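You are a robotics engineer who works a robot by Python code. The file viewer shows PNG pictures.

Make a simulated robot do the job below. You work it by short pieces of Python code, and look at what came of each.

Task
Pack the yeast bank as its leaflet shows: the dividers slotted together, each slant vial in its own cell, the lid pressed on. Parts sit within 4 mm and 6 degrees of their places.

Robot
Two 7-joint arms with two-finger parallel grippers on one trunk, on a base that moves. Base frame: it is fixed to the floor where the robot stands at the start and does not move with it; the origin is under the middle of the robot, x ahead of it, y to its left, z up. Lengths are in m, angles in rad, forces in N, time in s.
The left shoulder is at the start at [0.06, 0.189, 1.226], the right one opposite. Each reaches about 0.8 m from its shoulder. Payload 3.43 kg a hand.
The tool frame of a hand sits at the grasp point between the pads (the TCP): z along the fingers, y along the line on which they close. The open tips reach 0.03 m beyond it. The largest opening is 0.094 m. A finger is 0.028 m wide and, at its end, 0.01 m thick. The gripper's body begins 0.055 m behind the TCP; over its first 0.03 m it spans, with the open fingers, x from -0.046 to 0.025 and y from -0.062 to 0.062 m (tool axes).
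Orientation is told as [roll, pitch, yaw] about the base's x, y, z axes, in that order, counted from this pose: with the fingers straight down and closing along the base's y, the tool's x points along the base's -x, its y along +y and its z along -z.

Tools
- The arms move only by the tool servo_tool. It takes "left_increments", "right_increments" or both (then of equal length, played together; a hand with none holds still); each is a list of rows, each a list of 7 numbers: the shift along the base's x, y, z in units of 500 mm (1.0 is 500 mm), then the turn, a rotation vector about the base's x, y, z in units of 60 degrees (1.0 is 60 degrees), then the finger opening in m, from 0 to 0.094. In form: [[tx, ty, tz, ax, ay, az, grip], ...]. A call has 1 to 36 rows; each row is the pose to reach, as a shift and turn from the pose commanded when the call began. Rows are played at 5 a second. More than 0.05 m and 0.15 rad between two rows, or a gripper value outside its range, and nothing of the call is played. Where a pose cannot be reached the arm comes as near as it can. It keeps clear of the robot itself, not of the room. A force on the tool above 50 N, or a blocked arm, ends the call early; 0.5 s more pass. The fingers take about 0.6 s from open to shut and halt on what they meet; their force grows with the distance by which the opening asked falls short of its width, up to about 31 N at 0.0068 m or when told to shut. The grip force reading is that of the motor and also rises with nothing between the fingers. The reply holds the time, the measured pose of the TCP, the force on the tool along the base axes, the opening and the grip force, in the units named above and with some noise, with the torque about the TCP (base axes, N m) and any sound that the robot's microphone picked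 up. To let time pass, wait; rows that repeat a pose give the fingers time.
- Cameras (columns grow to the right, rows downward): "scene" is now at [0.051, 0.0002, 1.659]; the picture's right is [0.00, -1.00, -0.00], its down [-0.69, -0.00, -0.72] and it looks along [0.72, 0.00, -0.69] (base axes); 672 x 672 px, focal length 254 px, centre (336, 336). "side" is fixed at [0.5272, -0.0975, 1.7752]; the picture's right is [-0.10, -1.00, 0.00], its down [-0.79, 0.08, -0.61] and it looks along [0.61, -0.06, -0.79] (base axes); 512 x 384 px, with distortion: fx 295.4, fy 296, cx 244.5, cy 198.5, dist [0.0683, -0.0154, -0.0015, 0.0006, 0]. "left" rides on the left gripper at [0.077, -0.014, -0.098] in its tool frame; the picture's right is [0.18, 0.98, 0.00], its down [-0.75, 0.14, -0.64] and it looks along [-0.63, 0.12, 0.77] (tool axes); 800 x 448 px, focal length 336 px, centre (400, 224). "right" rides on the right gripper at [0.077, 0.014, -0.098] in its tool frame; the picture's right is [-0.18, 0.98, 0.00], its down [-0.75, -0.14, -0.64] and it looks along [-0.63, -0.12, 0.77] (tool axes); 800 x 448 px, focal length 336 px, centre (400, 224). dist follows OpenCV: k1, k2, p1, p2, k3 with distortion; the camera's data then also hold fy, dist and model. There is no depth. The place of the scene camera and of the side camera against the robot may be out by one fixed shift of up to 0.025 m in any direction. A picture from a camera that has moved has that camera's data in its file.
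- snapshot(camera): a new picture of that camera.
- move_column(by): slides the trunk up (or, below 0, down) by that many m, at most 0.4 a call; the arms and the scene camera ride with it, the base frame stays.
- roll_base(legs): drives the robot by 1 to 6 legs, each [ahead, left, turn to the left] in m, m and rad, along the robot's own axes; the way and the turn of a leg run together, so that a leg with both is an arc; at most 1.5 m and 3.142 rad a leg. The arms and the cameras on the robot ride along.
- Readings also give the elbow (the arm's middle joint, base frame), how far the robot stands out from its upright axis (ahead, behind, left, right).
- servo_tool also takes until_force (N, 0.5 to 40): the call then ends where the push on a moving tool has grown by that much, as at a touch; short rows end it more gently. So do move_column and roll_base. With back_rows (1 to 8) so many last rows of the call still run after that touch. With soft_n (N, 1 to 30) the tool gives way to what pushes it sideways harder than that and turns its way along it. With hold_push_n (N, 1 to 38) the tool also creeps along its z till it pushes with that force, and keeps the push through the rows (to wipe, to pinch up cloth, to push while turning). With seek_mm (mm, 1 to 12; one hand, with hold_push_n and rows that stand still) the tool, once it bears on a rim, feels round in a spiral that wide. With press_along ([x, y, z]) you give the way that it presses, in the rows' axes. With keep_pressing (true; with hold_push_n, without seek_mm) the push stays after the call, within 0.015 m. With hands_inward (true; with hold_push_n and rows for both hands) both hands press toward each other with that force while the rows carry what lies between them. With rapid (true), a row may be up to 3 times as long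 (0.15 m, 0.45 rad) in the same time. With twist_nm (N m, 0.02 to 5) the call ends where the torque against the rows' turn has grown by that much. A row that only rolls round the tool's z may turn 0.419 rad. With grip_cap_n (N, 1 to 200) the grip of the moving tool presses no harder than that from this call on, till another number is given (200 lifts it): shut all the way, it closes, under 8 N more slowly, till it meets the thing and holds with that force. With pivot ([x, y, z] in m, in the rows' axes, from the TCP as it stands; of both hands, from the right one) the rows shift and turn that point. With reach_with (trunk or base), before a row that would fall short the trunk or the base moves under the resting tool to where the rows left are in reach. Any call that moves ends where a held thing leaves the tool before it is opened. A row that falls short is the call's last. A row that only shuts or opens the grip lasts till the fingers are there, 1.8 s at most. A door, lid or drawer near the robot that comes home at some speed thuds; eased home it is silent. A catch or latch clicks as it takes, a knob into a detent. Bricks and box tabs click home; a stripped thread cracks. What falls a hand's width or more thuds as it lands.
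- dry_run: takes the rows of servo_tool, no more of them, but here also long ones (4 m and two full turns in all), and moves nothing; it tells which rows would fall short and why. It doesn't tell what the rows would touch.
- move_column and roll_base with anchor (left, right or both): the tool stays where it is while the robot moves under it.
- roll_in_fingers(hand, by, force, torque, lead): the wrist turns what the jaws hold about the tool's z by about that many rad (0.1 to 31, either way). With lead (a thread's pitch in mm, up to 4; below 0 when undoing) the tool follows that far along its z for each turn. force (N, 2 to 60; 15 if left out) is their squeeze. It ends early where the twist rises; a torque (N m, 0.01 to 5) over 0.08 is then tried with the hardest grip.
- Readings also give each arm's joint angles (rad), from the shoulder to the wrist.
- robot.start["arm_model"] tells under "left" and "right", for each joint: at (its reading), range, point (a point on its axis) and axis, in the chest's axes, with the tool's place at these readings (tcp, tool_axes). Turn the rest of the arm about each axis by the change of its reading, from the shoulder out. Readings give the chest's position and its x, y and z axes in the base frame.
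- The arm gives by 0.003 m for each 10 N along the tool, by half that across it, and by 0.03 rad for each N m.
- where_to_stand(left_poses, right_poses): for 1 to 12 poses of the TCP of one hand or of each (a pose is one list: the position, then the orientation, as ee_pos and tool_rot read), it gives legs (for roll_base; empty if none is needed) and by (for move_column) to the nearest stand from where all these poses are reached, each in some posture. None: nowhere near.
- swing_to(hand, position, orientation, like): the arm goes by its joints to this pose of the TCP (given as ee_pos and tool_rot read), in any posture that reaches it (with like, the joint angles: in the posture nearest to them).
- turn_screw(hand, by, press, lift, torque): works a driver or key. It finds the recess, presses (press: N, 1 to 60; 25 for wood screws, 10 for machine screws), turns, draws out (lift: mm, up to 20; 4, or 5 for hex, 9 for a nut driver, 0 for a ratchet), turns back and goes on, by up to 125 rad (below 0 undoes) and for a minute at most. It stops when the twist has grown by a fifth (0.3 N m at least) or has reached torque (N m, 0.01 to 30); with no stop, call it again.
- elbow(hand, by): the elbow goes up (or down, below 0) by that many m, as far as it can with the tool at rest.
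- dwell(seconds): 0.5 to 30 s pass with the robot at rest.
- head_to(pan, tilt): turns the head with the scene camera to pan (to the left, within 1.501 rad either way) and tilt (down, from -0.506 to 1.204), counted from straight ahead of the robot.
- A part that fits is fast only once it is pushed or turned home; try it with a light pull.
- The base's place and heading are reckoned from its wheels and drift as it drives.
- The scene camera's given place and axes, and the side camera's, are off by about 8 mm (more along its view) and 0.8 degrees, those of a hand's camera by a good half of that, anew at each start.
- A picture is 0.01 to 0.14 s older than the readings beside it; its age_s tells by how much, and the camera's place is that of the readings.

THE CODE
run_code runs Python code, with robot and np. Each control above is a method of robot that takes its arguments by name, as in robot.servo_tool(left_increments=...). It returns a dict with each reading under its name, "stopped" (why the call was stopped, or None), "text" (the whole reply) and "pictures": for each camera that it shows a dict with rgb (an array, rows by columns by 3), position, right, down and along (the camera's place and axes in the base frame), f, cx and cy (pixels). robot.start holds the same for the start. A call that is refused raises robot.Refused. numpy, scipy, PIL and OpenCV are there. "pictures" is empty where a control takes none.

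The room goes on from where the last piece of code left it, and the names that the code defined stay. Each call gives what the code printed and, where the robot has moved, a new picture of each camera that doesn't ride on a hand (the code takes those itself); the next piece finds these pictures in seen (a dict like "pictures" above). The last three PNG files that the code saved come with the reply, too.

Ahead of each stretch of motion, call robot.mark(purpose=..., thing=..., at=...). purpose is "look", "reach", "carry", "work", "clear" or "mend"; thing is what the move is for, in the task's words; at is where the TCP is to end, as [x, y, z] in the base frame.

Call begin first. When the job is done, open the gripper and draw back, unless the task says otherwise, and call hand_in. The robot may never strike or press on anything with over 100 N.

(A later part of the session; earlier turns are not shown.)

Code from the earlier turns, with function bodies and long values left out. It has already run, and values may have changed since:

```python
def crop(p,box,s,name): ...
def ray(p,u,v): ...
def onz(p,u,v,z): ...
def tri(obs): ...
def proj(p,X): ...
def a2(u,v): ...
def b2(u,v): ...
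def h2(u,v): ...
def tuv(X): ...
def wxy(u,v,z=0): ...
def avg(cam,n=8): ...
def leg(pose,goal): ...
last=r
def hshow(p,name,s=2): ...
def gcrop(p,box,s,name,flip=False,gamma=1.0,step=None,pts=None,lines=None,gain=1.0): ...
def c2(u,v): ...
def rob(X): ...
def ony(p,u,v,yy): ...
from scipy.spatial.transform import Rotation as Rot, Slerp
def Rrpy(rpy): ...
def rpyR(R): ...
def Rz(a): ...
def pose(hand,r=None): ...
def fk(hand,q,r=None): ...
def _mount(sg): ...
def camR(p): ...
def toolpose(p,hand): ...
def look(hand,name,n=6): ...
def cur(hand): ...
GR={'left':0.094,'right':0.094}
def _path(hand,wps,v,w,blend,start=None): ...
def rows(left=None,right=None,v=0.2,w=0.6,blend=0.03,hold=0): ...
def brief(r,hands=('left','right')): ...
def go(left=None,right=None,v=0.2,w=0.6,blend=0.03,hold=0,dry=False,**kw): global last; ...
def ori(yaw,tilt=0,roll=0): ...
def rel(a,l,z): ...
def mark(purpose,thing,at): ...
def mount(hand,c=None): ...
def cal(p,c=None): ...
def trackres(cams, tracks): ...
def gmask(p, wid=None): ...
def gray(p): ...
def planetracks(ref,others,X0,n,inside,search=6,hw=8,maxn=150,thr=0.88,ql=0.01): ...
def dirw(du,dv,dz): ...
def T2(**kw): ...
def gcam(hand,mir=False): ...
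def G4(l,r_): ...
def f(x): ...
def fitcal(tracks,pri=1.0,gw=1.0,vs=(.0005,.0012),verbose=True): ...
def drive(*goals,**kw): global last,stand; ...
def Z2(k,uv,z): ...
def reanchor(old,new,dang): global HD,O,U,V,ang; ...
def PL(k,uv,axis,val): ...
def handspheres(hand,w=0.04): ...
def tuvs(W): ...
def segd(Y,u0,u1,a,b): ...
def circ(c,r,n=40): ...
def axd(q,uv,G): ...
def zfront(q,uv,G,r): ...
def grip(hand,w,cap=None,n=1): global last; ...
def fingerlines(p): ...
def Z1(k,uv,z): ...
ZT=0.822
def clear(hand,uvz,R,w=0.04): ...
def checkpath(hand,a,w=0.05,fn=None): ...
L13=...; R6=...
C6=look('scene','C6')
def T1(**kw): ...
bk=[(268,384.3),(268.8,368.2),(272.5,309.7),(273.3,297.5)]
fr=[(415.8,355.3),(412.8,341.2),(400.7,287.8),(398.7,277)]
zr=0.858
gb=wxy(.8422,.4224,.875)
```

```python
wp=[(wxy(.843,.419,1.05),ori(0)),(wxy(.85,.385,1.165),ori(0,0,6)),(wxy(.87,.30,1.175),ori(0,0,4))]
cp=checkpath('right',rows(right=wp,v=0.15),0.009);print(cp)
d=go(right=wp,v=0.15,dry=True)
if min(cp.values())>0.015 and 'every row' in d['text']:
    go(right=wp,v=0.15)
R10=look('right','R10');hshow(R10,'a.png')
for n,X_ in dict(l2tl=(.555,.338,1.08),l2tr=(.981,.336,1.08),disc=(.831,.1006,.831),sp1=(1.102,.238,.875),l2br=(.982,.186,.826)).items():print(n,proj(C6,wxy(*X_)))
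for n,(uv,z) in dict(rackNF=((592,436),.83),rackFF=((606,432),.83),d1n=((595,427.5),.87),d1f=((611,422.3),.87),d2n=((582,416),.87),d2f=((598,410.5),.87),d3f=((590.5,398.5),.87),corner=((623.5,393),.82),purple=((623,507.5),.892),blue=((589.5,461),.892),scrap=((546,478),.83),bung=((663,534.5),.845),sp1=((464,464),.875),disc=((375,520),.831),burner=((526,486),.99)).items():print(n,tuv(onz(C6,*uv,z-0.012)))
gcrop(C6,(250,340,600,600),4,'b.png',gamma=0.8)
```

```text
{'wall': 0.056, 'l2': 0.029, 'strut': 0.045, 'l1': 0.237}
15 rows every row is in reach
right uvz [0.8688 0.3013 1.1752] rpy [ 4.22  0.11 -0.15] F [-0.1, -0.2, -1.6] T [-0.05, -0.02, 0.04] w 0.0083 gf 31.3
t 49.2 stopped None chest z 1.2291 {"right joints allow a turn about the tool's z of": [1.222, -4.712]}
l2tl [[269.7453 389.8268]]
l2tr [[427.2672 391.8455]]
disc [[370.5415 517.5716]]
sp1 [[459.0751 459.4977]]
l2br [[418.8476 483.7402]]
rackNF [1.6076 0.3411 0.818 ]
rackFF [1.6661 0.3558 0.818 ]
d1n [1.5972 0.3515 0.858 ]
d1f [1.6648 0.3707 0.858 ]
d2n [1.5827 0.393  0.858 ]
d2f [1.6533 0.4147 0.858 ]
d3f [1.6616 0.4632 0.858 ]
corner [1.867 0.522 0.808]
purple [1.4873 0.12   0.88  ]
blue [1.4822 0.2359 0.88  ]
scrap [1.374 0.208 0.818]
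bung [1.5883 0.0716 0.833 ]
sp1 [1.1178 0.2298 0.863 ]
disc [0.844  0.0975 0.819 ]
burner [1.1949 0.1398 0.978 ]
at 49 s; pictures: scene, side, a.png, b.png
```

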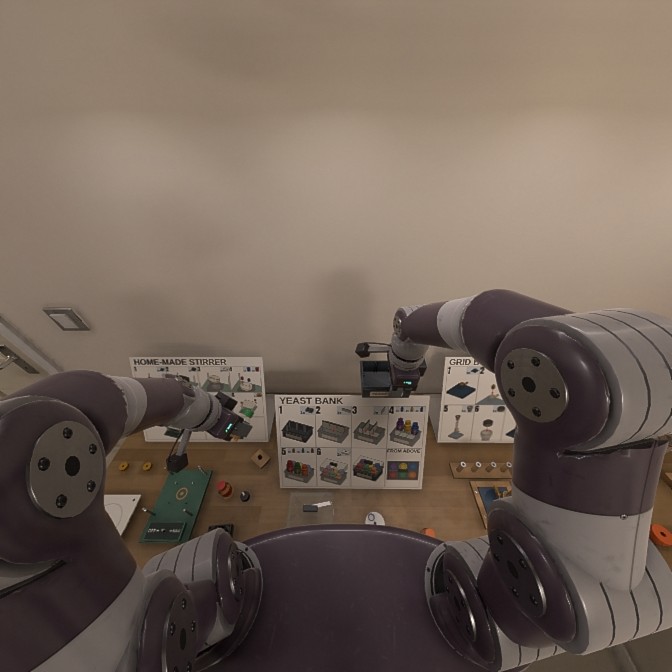

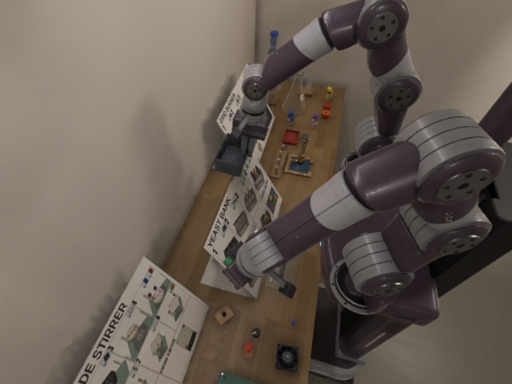

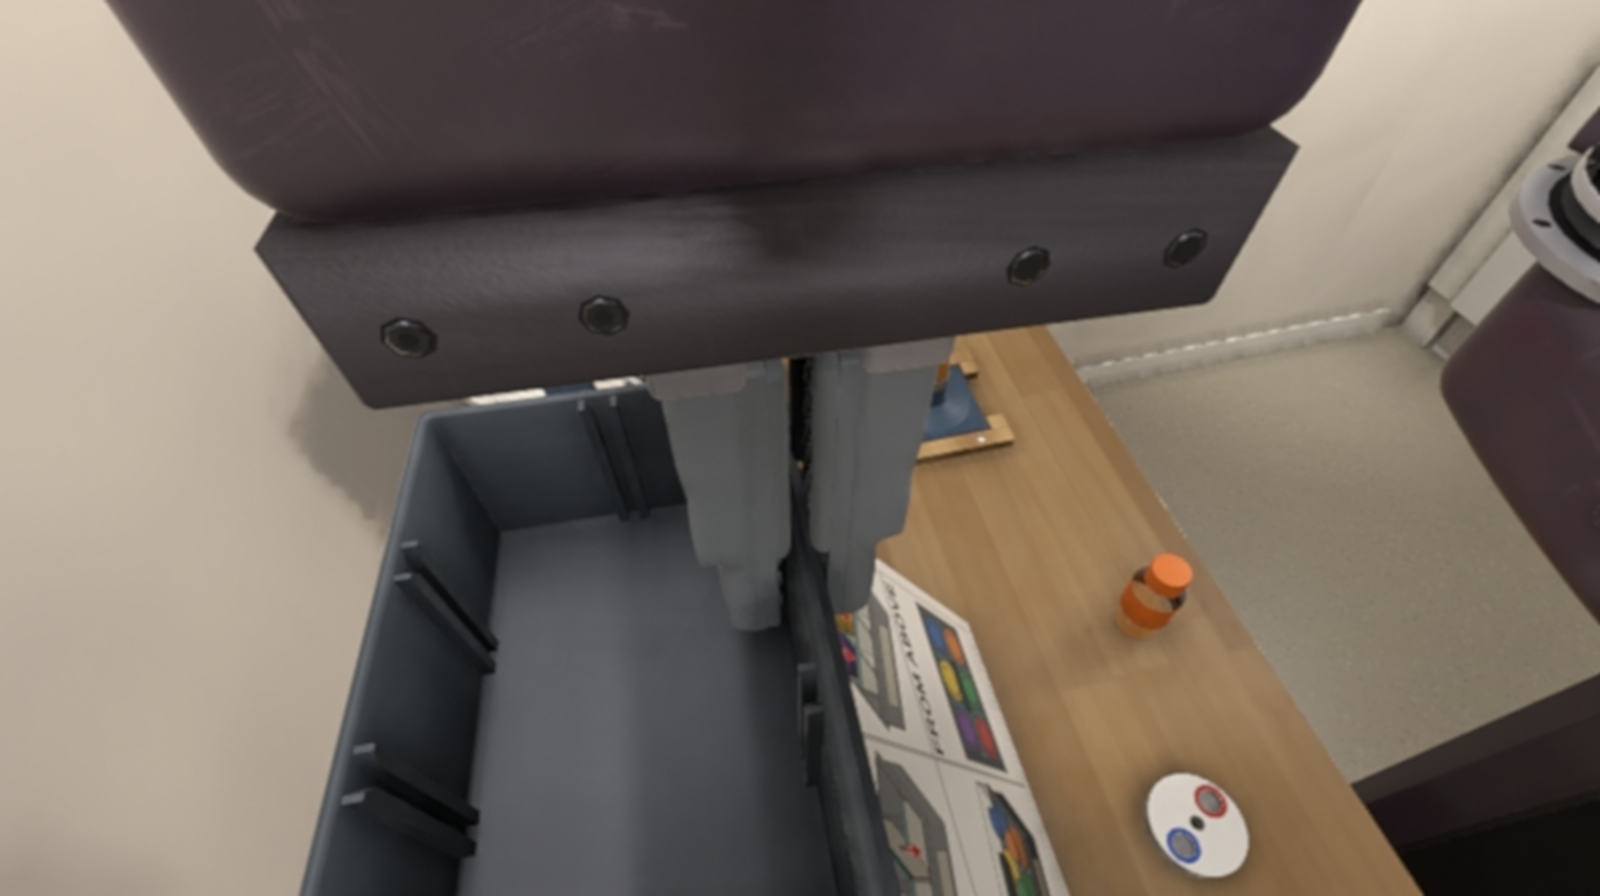

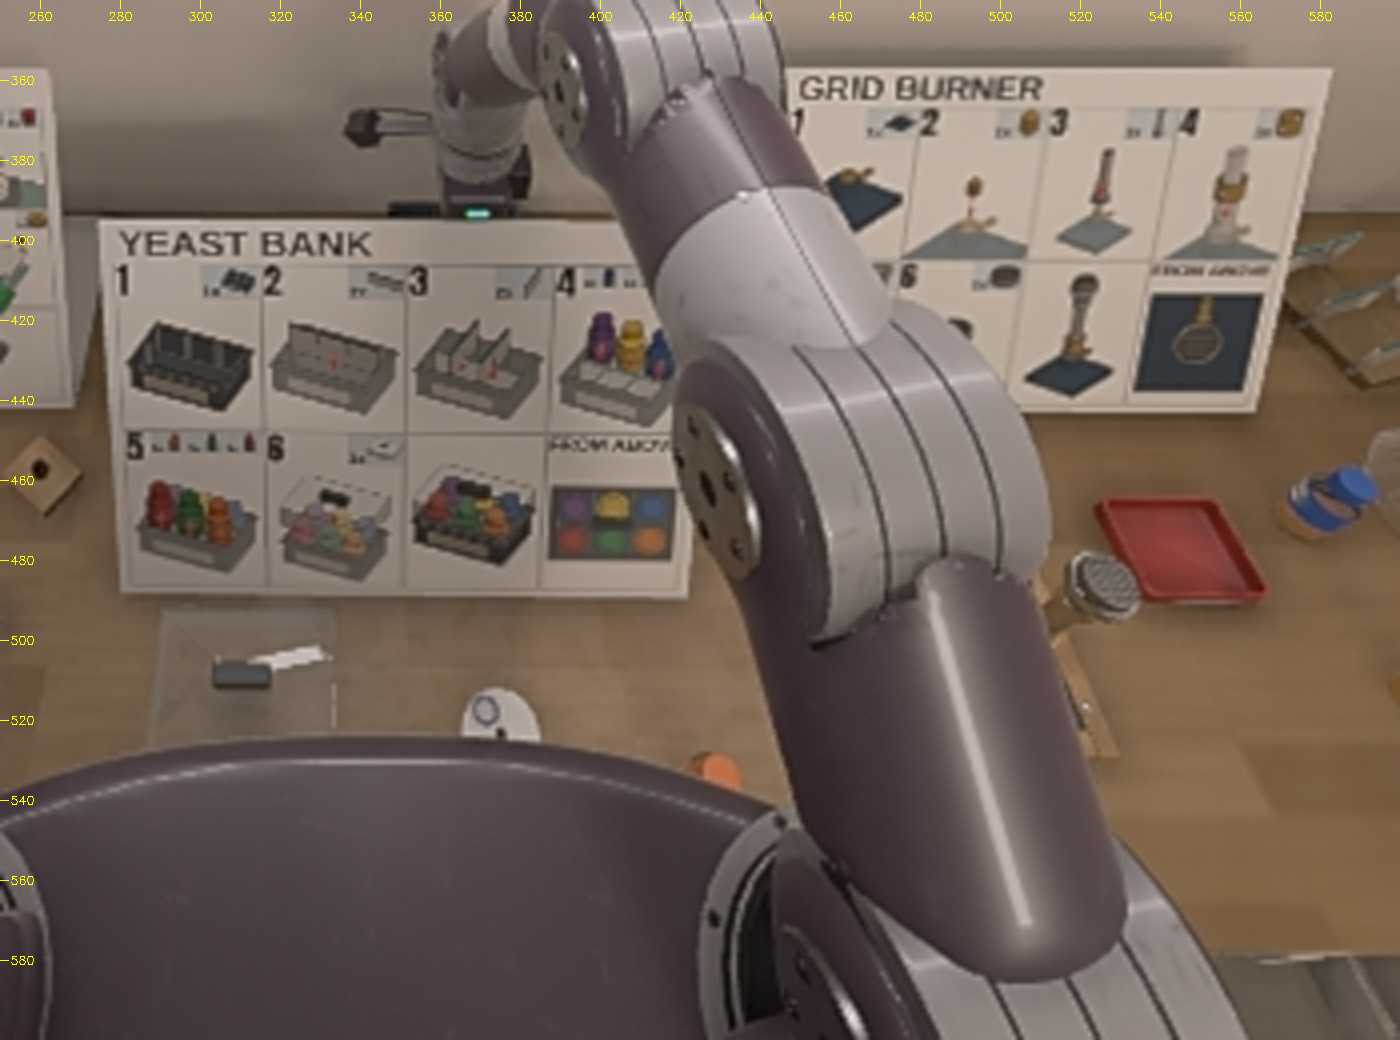

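```python
print('leg foot',Z2('R2',(968,618),0))
mark('carry','yeast bank box',wxy(1.375,.06,.875))
drive((1.43,-0.165,15))
R11=look('right','R11');L14=look('left','L14');C7=look('scene','C7')
hshow(R11,'a.png');hshow(L14,'b.png');gcrop(C7,(220,340,560,600),4,'c.png',gamma=0.8)
```

```text
leg foot [1.7917 0.0555 0.    ]
robot [ 1.4293 -0.1653  0.    ] 13.628682877341413
left uvz [1.1193 0.0994 1.1409] rpy [ -0.28 -19.88  73.38] F [0.3, -0.6, -1.5] T [-0.02, -0.01, 0.02] w 0.0312 gf 30.7
right uvz [1.4606 0.2602 1.1744] rpy [ 4.18  0.   13.01] F [-0.4, 0.2, -1.5] T [-0.02, 0.0, 0.04] w 0.0083 gf 31.0
t 53.3 stopped None chest z 1.2286 {}
at 53 s; pictures: scene, side, a.png, b.png, c.png
```

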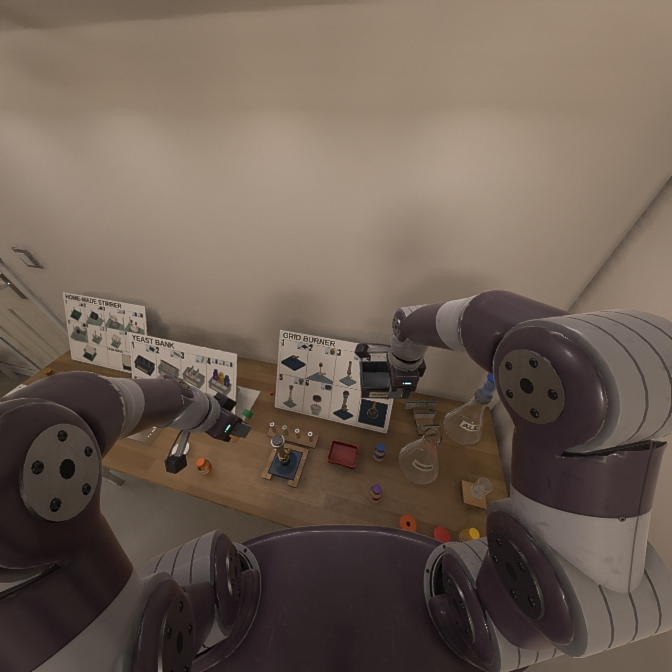

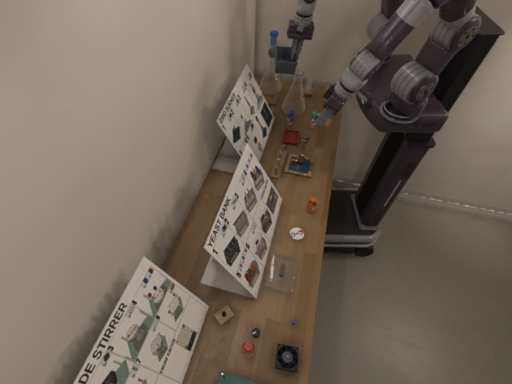

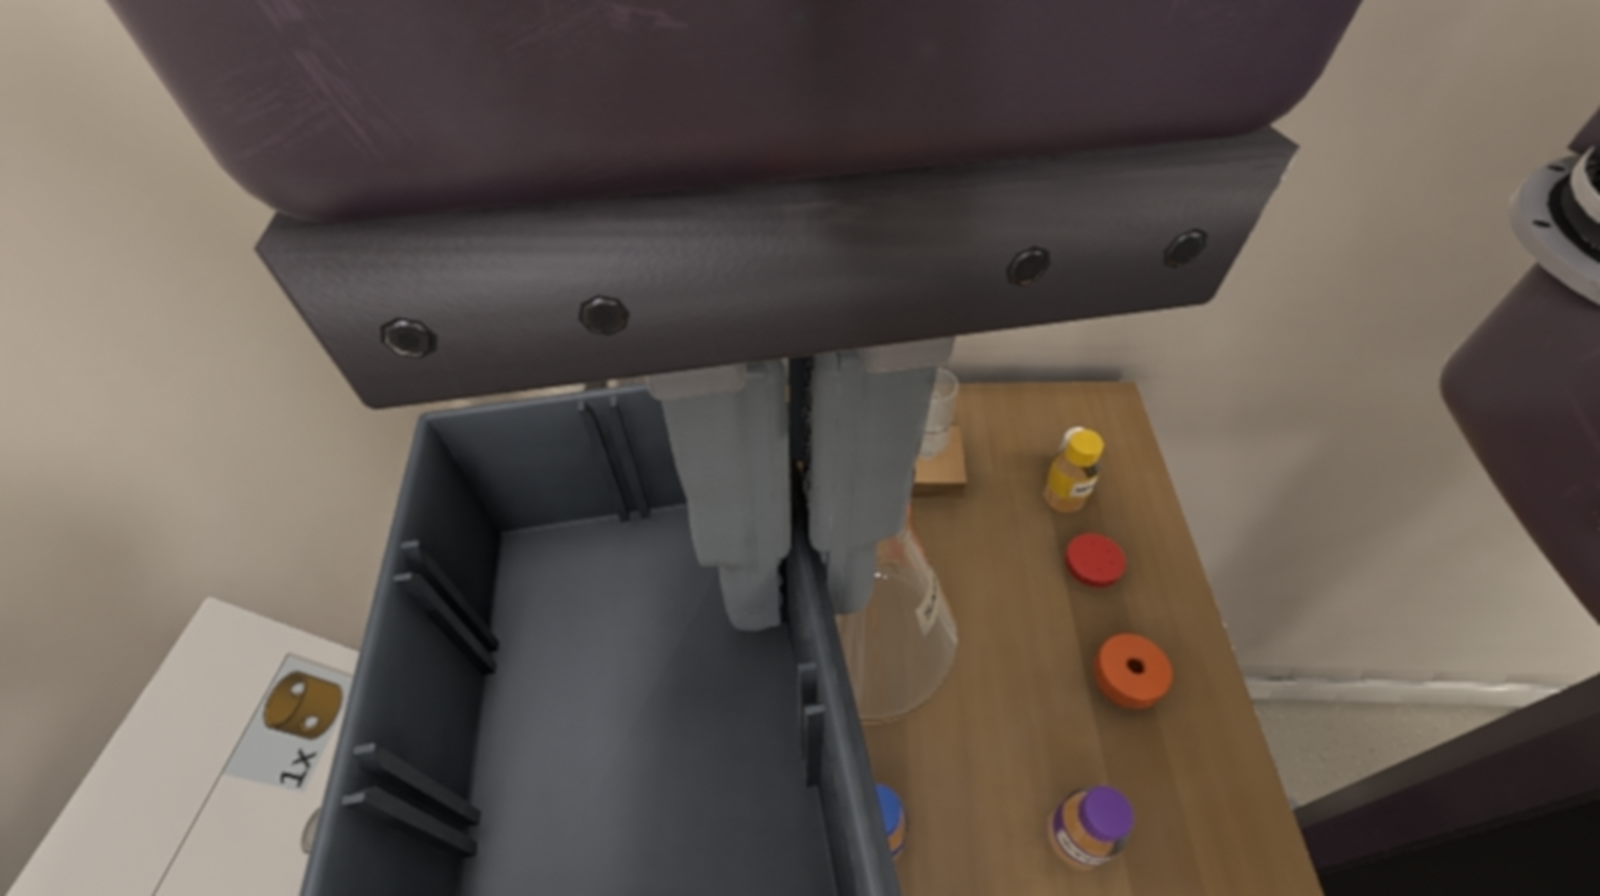

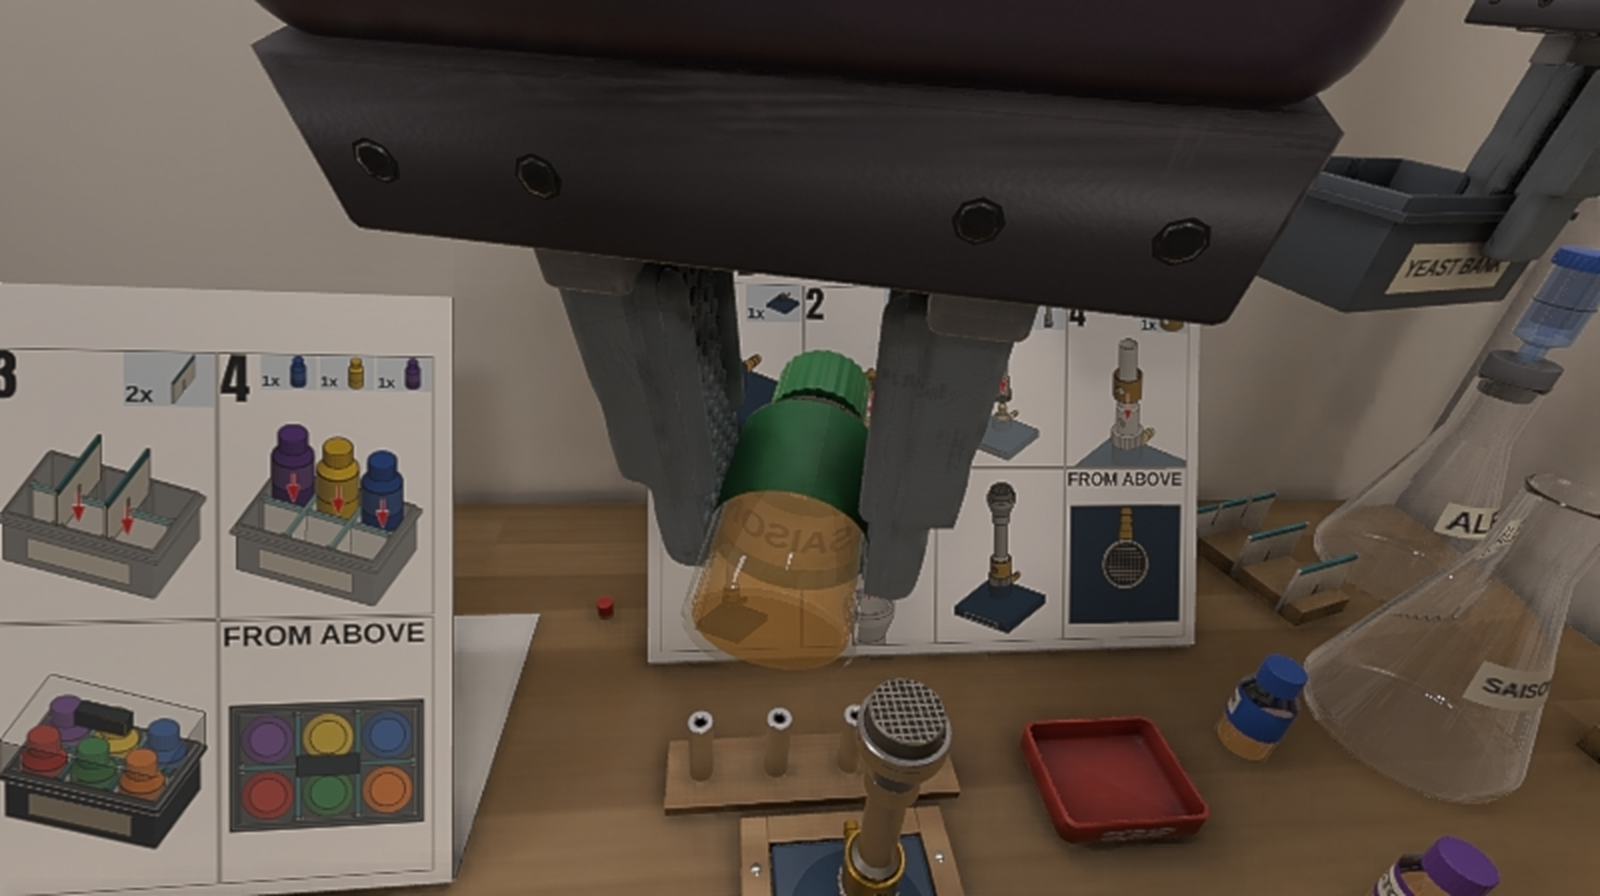

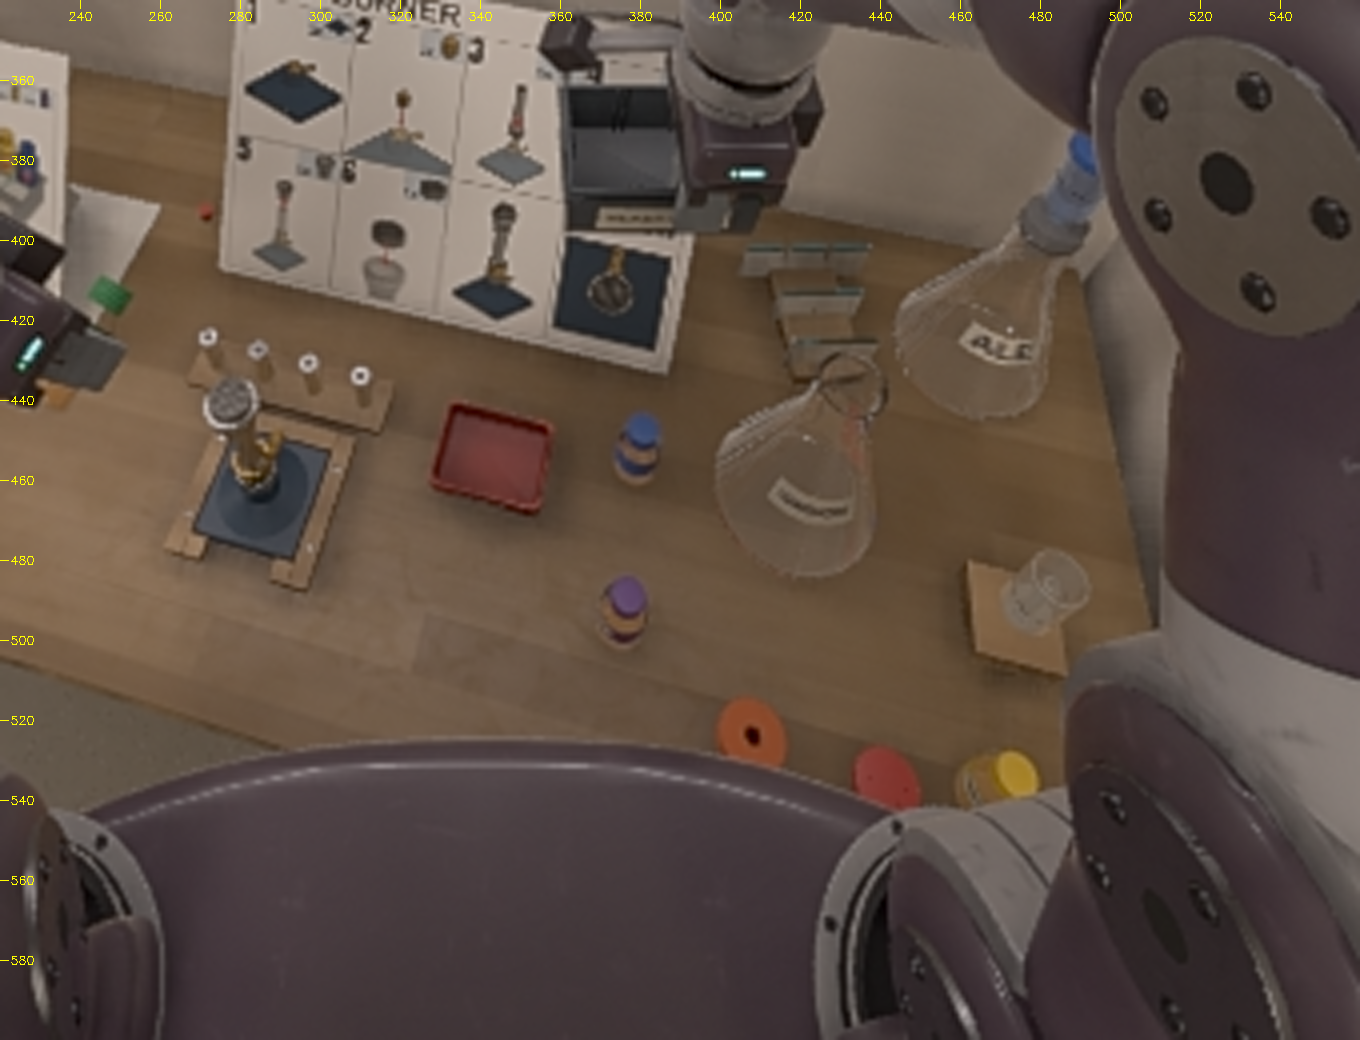

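```python
print('front edge',Z2('R11',(1137,383),ZT),Z2('R11',(1320,890),ZT),'end',Z2('R11',(970,382),ZT))
print('sp1',Z2('L14',(700,722),.8753),'screws',Z2('L14',(756,870),.8327),Z2('L14',(939,858),.8327))
print('l3 bottom',Z2('L14',(649,661),.826),Z2('L14',(1194,644),.826),'l3 top right',Z2('R11',(210,597),1.08))
print('purple',T2(L14=(1468,859),R11=(1108,813)))
print('blue',Z2('L14',(1286,670),.892),'yellow',Z2('R11',(1087,442),.892))
print('burner',Z2('L14',(906,710),.99))
print('tray',[Z2('L14',a,.837) for a in ((1060,835),(1208,822),(1022,718))])
print('long top',Z2('L14',(1274,493),.875),Z2('L14',(1200,511),.875),'mid',Z2('L14',(1250,537),.875),Z2('L14',(1306,523),.875),'front',Z2('L14',(1299,571),.875),Z2('L14',(1357,555),.875))
def Cc(uv): return (C7,uv[0]-4.3,uv[1]-4.3)
for n,a,b in (('mouth',(1570,494),(433,436.5)),('airlock top',(1585,255),(493,376)),('bung',(1522,368),(485,394)),('longR',(1274,493),(437.5,401)),('burner',(906,710),(277.5,439.5)),('blue',(1286,670),(381,447))):
    X_,e=tri([(cal(L14),*h2(*a)),Cc(b)]);print(n,tuv(X_),e)
pb=wxy(1.375,.062,.875)
for tgt,R in ((pb,ori(0)),):
    go(right=[(wxy(1.41,.12,1.03),ori(5)),(tgt+[0,0,.05],R),(tgt,R)],dry=True)
for tgt,R in ((wxy(1.73,.08,.905),ori(90)),(wxy(1.73,.08,.905),ori(10)),(wxy(1.588,.455,.89),ori(194))):
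    print(robot.where_to_stand(right_poses=[[*tgt,*rpyR(R)]])['text'])
```

```text
front edge [ 1.8339 -0.0104  0.822 ] [ 1.4418 -0.0025  0.822 ] end [1.8403 0.1397 0.822 ]
sp1 [1.097  0.2384 0.8753] screws [1.1263 0.1778 0.8327] [1.2261 0.1755 0.8327]
l3 bottom [1.0601 0.3285 0.826 ] [1.4798 0.3204 0.826 ] l3 top right [1.4844 0.4765 1.08  ]
purple (array([1.4627, 0.1234, 0.8934]), [0.0008, 0.0008])
blue [1.4613 0.2386 0.892 ] yellow [1.706  0.0797 0.892 ]
burner [1.1773 0.1517 0.99  ]
tray [array([1.2973, 0.1797, 0.837 ]), array([1.3889, 0.1797, 0.837 ]), array([1.3069, 0.2559, 0.837 ])]
long top [1.634  0.4539 0.875 ] [1.5389 0.4278 0.875 ] mid [1.5597 0.3899 0.875 ] [1.6284 0.4074 0.875 ] front [1.5698 0.3462 0.875 ] [1.6386 0.3632 0.875 ]
mouth [1.5785 0.2397 1.0212] [0.0026, 0.0026]
airlock top [1.7146 0.3952 1.1191] [0.0009, 0.0009]
bung [1.7275 0.3982 1.0324] [0.0023, 0.0023]
longR [1.635  0.4565 0.8747] [0.0015, 0.0015]
burner [1.1763 0.1452 0.9947] [0.0026, 0.0026]
blue [1.457  0.2351 0.8956] [0.0006, 0.0006]
12 rows every row is in reach
legs: []
by: 0.0
legs: []
by: 0.0
legs: [[0.075, 0.0, 0.0]]
by: 0.0
at 53 s; pictures: scene, side
```

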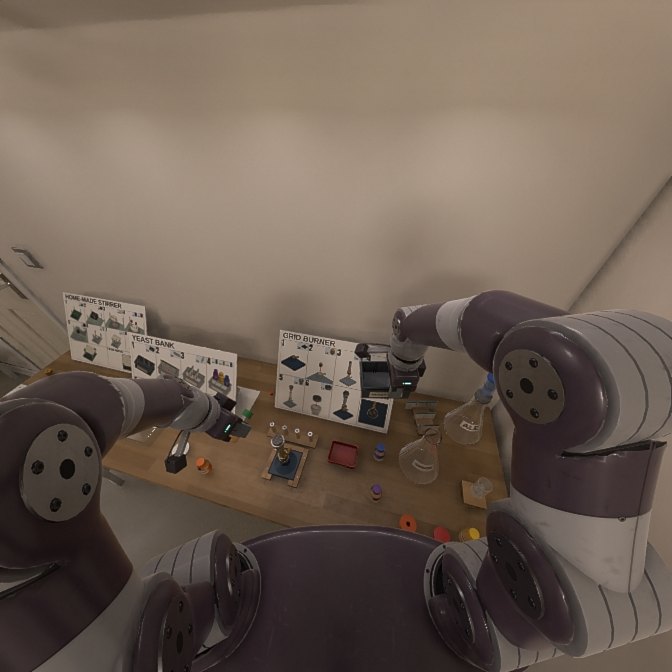

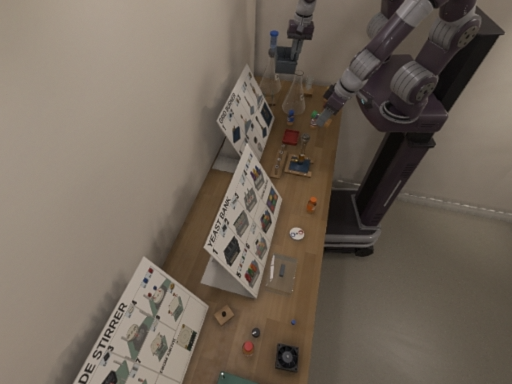

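```python
reanchor((1.44,-0.0025),(1.44,0.0),-1.15)
def longdry(hand,poses):
    t0,Rs=cur(hand);rw=[[*((np.array(p)-t0)/.5),*(Rot.from_matrix(R@Rs.T).as_rotvec()/(np.pi/3)),0.02] for p,R in poses]
    r=robot.dry_run(**{hand+'_increments':[[float(a) for a in x] for x in rw]});print(r['text']);return r
pb=wxy(1.365,.0623,.875)
longdry('right',[(wxy(1.40,.12,1.03),ori(5)),(pb,ori(0)),(wxy(1.39,.1,1.0),ori(30)),(wxy(1.45,.25,1.06),ori(100)),(wxy(1.55,.39,1.03),ori(180)),(wxy(1.572,.445,.95),ori(196)),(wxy(1.572,.445,.885),ori(196))])
mark('carry','yeast bank box',pb)
go(right=[(wxy(1.385,.10,1.01),ori(3)),(pb+[0,0,.06],ori(0)),(pb+[0,0,.008],ori(0))],v=0.16)
R12=look('right','R12')
if last['stopped'] is None:
    go(right=[(pb+[0,0,-.006],ori(0))],v=0.012,until_force=2.5)
R13=look('right','R13');hshow(R13,'a.png')
```

```text
right hand would fall short: row 6, 7 (row 6: joint 7 at its end (1 is at the shoulder); short by 0.025 m and 1.536 rad; another posture of the arm reaches the last pose; with reach_with the robot looks for a place from which the rows are in reach)
right uvz [1.3635 0.064  0.8856] rpy [-0.02  0.03  0.1 ] F [-0.7, -0.6, -0.9] T [-0.06, 0.02, -0.02] w 0.0083 gf 31.5
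t 57.1 stopped None chest z 1.2249 {"right joints allow a turn about the tool's z of": [3.142, -6.283]}
right uvz [1.3674 0.0612 0.8768] rpy [ 0.05  0.09 -0.01] F [-0.7, 0.8, -1.6] T [-0.06, -0.01, 0.06] w 0.0083 gf 30.9
t 58.9 stopped stopped in row 6 (right hand): the force on the tool changed by as much as was asked; the commanded pose now lies on the row's line, as far along as the tool got chest z 1.2221 {"right joints allow a turn about the tool's z of": [3.142, -6.283], 'stopped in row 6 (right hand)': "the force on the tool changed by as much as was asked; the commanded pose now lies on the row's line, as far along as the tool got"}
at 59 s; pictures: scene, side, a.png
```

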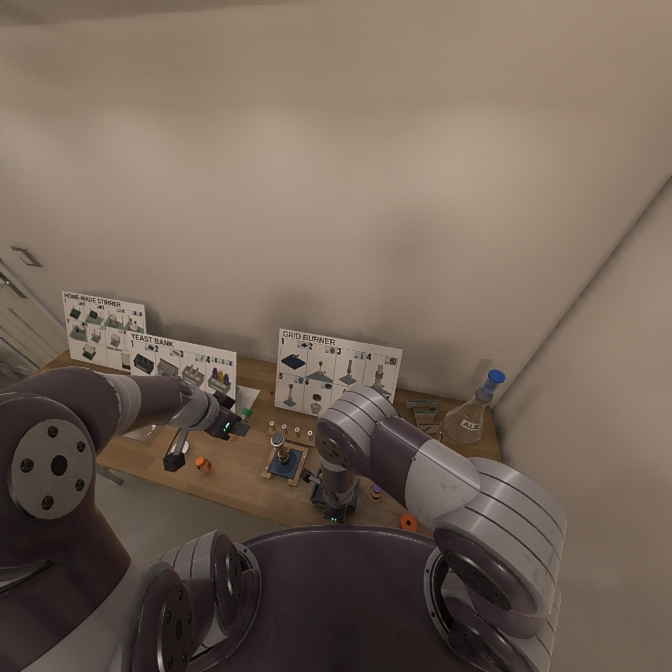

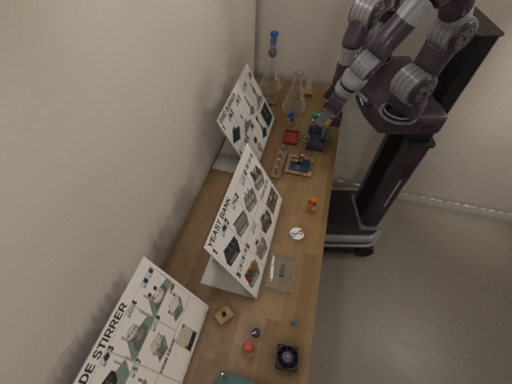

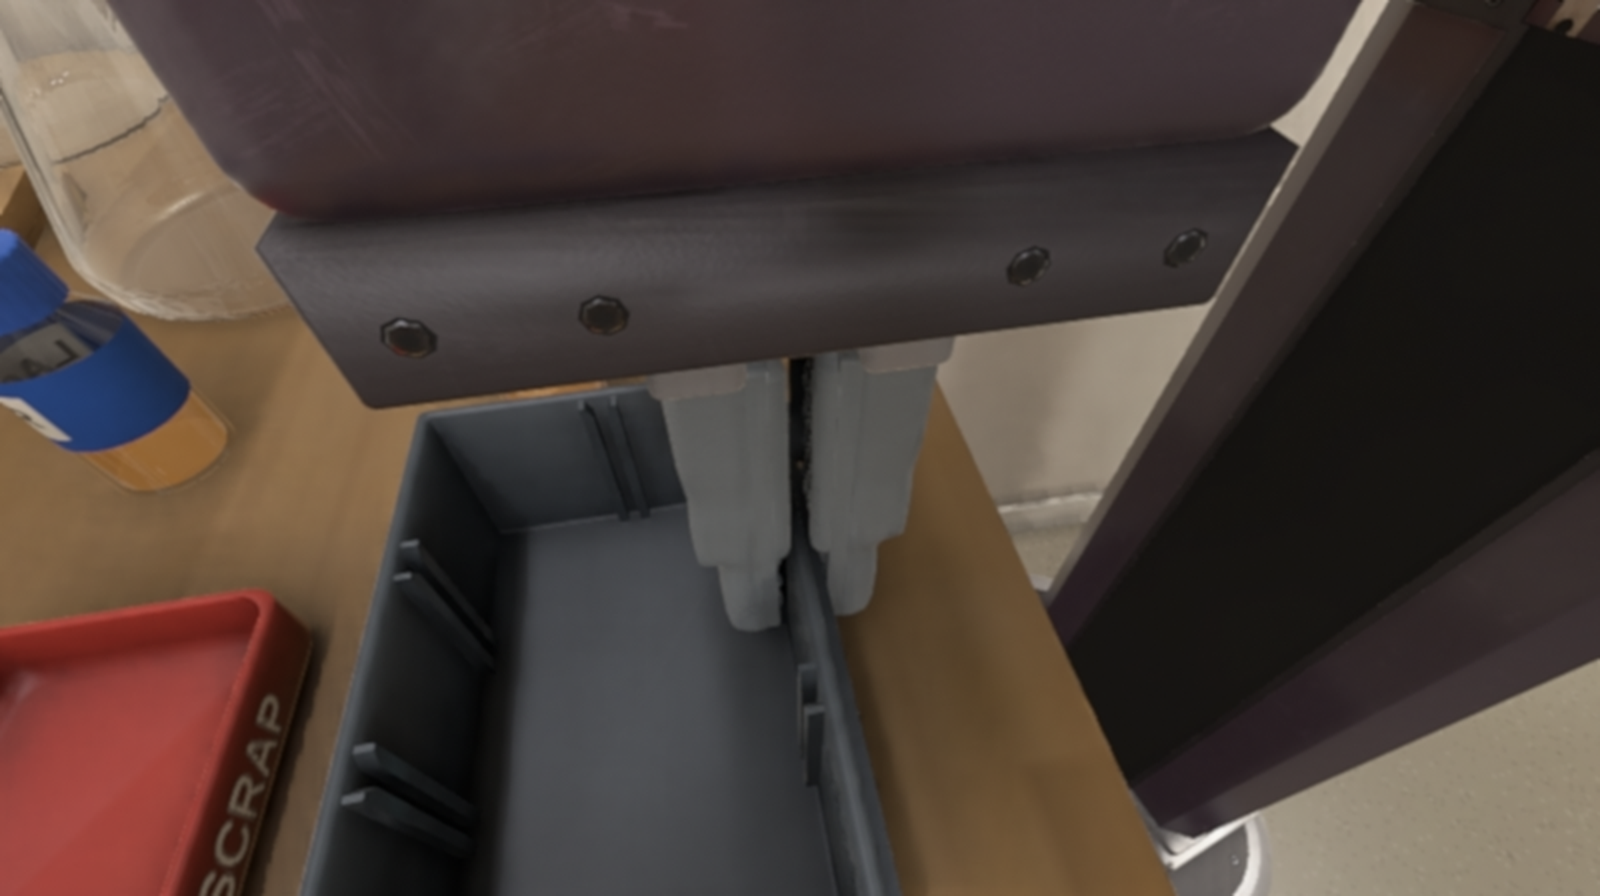

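```python
t,R=cur('right')
mark('clear','yeast bank box',t+[0,0,0.09])
r=robot.servo_tool(right_increments=[[0,0,-0.001/.5,0,0,0,0.0],[0,0,-0.001/.5,0,0,0,0.018],[0,0,-0.001/.5,0,0,0,0.028]]);last=r;GR['right']=0.028;brief(r,['right'])
R14=look('right','R14')
go(right=[(t+[0,0,0.04],ori(0)),(wxy(1.365,.085,.965),ori(3,-8))],v=0.12,blend=0.015)
R15=look('right','R15');hshow(R15,'a.png')
def cone(Y,c,prof):
    r=np.hypot(Y[:,0]-c[0],Y[:,1]-c[1]);Q=np.c_[np.zeros(len(Y)),r,Y[:,2]];prof=np.array(prof)
    d=np.min([segd(Q,-1,1,a,b) for a,b in zip(prof[:-1],prof[1:])],0)
    ins=(Y[:,2]<prof[-1,1])&(r<np.interp(Y[:,2],prof[:-1,1],prof[:-1,0]));return np.where(ins,-d,d)
OB={'saison':((1.574,.245),[(.056,.82),(.056,.845),(.02,.97),(.022,1.025),(0,1.026)]),'ale':((1.72,.405),[(.056,.82),(.056,.845),(.021,.97),(.025,1.035),(.018,1.04),(.018,1.13),(0,1.131)]),'burner':((1.174,.147),[(.018,.82),(.018,.997),(0,.998)]),'tube':((1.74,.19),[(.02,.82),(.02,.93),(0,.931)])}
def clear(hand,uvz,R,w=0.04):
    S_=handspheres(hand,w);Y=tuvs(wxy(*uvz)+S_[:,:3]@R.T)
    D=dict(wall=0.527-Y[:,1],wall2=1.84-Y[:,0],l2=segd(Y,.54,.975,(.18,.82),(.339,1.082)),l3=segd(Y,1.05,1.476,(.32,.82),(.482,1.082)))
    for k,(c,pr) in OB.items():D[k]=cone(Y,c,pr)
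    return {k:round(float((x-S_[:,3]).min()),3) for k,x in D.items()}
for tilt in (-8,-12,-16):
    for off in (0,.012,.024):
        R=ori(16,tilt);g=tuv(wxy(1.572+off*.96,.445+off*.276,.868)-R[:,2]*0.021)
        print(tilt,off,clear('right',g,R,.02),clear('right',g+[0,0,.07],R,.02)['l3'])
```

```text
right uvz [1.3647 0.0605 0.8752] rpy [ 0.02 -0.04  0.06] F [-0.3, -0.1, 0.1] T [0.09, 0.01, 0.02] w 0.0285 gf 0.1
t 59.9 stopped None chest z 1.2221 {'left_mean force': [0.06, -0.01, -0.12], 'right_mean force': [0.07, -0.23, -0.02], "right joints allow a turn about the tool's z of": [3.142, -6.283]}
right uvz [1.3655 0.0855 0.9661] rpy [0.15 8.01 2.9 ] F [-0.5, 0.2, 0.2] T [0.01, 0.01, -0.04] w 0.0285 gf 0.0
t 61.6 stopped None chest z 1.2229 {"right joints allow a turn about the tool's z of": [3.142, -1.396]}
-8 0 {'wall': 0.02, 'wall2': 0.196, 'l2': 0.518, 'l3': 0.003, 'saison': 0.115, 'ale': 0.062, 'burner': 0.399, 'tube': 0.226} 0.019
-8 0.012 {'wall': 0.017, 'wall2': 0.184, 'l2': 0.53, 'l3': 0.014, 'saison': 0.118, 'ale': 0.053, 'burner': 0.41, 'tube': 0.224} 0.025
-8 0.024 {'wall': 0.014, 'wall2': 0.173, 'l2': 0.542, 'l3': 0.026, 'saison': 0.123, 'ale': 0.045, 'burner': 0.421, 'tube': 0.222} 0.033
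-12 0 {'wall': 0.018, 'wall2': 0.181, 'l2': 0.527, 'l3': 0.012, 'saison': 0.116, 'ale': 0.056, 'burner': 0.409, 'tube': 0.225} 0.025
-12 0.012 {'wall': 0.015, 'wall2': 0.169, 'l2': 0.539, 'l3': 0.024, 'saison': 0.12, 'ale': 0.047, 'burner': 0.42, 'tube': 0.223} 0.033
-12 0.024 {'wall': 0.011, 'wall2': 0.158, 'l2': 0.551, 'l3': 0.036, 'saison': 0.125, 'ale': 0.04, 'burner': 0.431, 'tube': 0.221} 0.041
-16 0 {'wall': 0.016, 'wall2': 0.166, 'l2': 0.537, 'l3': 0.022, 'saison': 0.118, 'ale': 0.045, 'burner': 0.418, 'tube': 0.224} 0.033
-16 0.012 {'wall': 0.013, 'wall2': 0.155, 'l2': 0.549, 'l3': 0.034, 'saison': 0.123, 'ale': 0.038, 'burner': 0.429, 'tube': 0.222} 0.041
-16 0.024 {'wall': 0.009, 'wall2': 0.143, 'l2': 0.561, 'l3': 0.046, 'saison': 0.128, 'ale': 0.031, 'burner': 0.44, 'tube': 0.221} 0.05
at 62 s; pictures: scene, side, a.png
```

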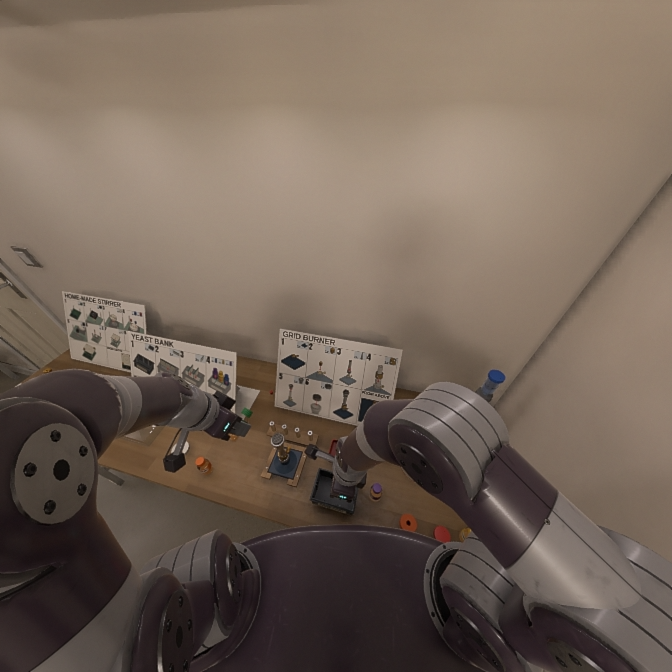

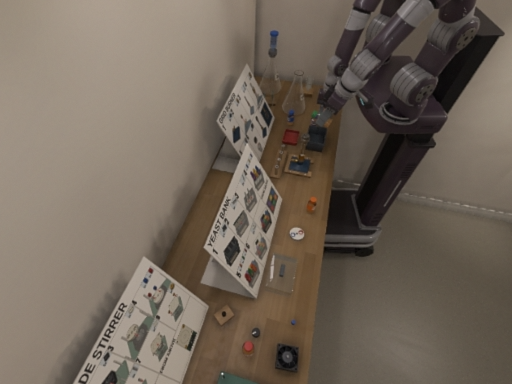

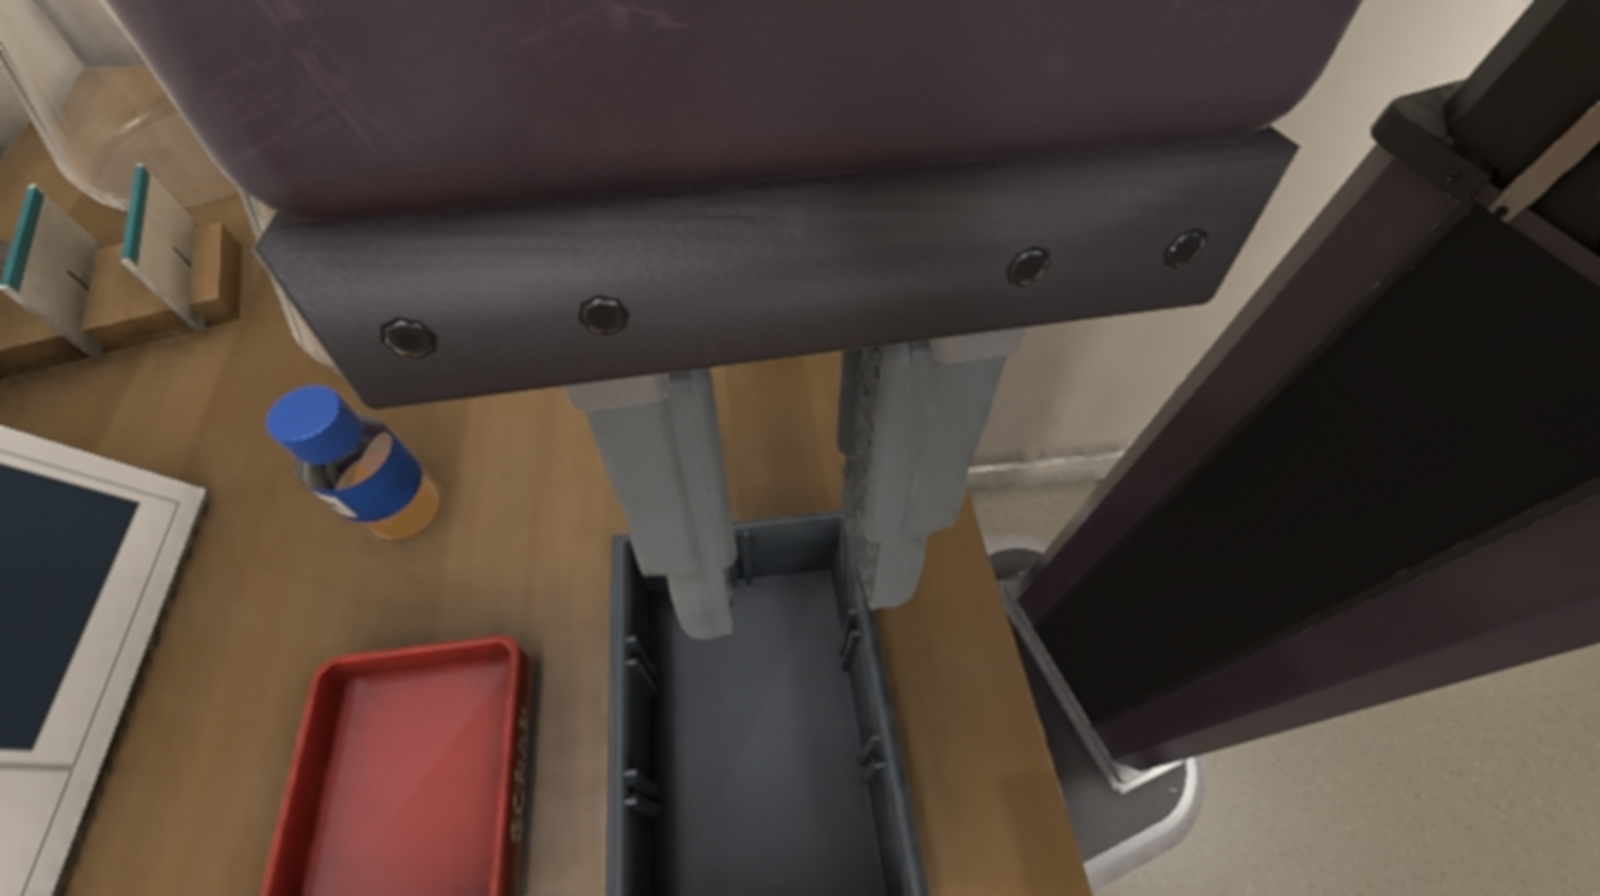

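```python
print('mid',T2(L14=(1250,537),R15=(8,283)),T2(L14=(1306,523),R15=(33,187)))
print('front',T2(L14=(1299,571),R15=(128,258)),T2(L14=(1357,555),R15=(139,166)))
print('blue',T2(L14=(1286,670),R15=(303,413)),'l3 corner',T2(L14=(1194,644),R15=(207,488)))
RD=ori(16,-12);gd=wxy(1.5835,.4483,.868)-RD[:,2]*0.021
wp=[(wxy(1.42,.15,1.06),ori(8,-10)),(wxy(1.53,.30,1.085),RD),(wxy(1.585,.415,1.03),RD),(gd+[0,0,0.07]+0.006*dirw(0,-1,0),RD,0.024)]
cp=checkpath('right',rows(right=wp,v=0.18),0.028);print(cp)
d=go(right=wp+[(gd,RD)],v=0.18,dry=True)
if min(cp.values())>0.015 and 'every row' in d['text']:
    mark('reach','long divider',gd)
    go(right=wp,v=0.18)
    R16=look('right','R16');L15=look('left','L15');hshow(R16,'a.png');gcrop(L15,(560,100,800,340),5,'b.png',flip=True,gamma=0.7)
```

```text
mid (array([1.5674, 0.409 , 0.8634]), [0.0001, 0.0001]) (array([1.6295, 0.4214, 0.8687]), [0.0003, 0.0003])
front (array([1.5787, 0.3639, 0.8634]), [0.0001, 0.0001]) (array([1.6321, 0.3703, 0.8744]), [0.0001, 0.0001])
blue (array([1.4533, 0.2391, 0.8947]), [0.0002, 0.0002]) l3 corner (array([1.4741, 0.3238, 0.8248]), [0.0006, 0.0006])
{'wall': 0.021, 'wall2': 0.169, 'l2': 0.362, 'l3': 0.036, 'saison': 0.035, 'ale': 0.044, 'burner': 0.129, 'tube': 0.224}
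19 rows every row is in reach
right uvz [1.59   0.4446 0.9577] rpy [-0.24 12.22 16.21] F [-0.3, -0.6, 0.0] T [-0.02, 0.02, 0.01] w 0.0255 gf 0.1
t 66.1 stopped None chest z 1.227 {"right joints allow a turn about the tool's z of": [1.92, -4.014]}
at 66 s; pictures: scene, side, a.png, b.png
```

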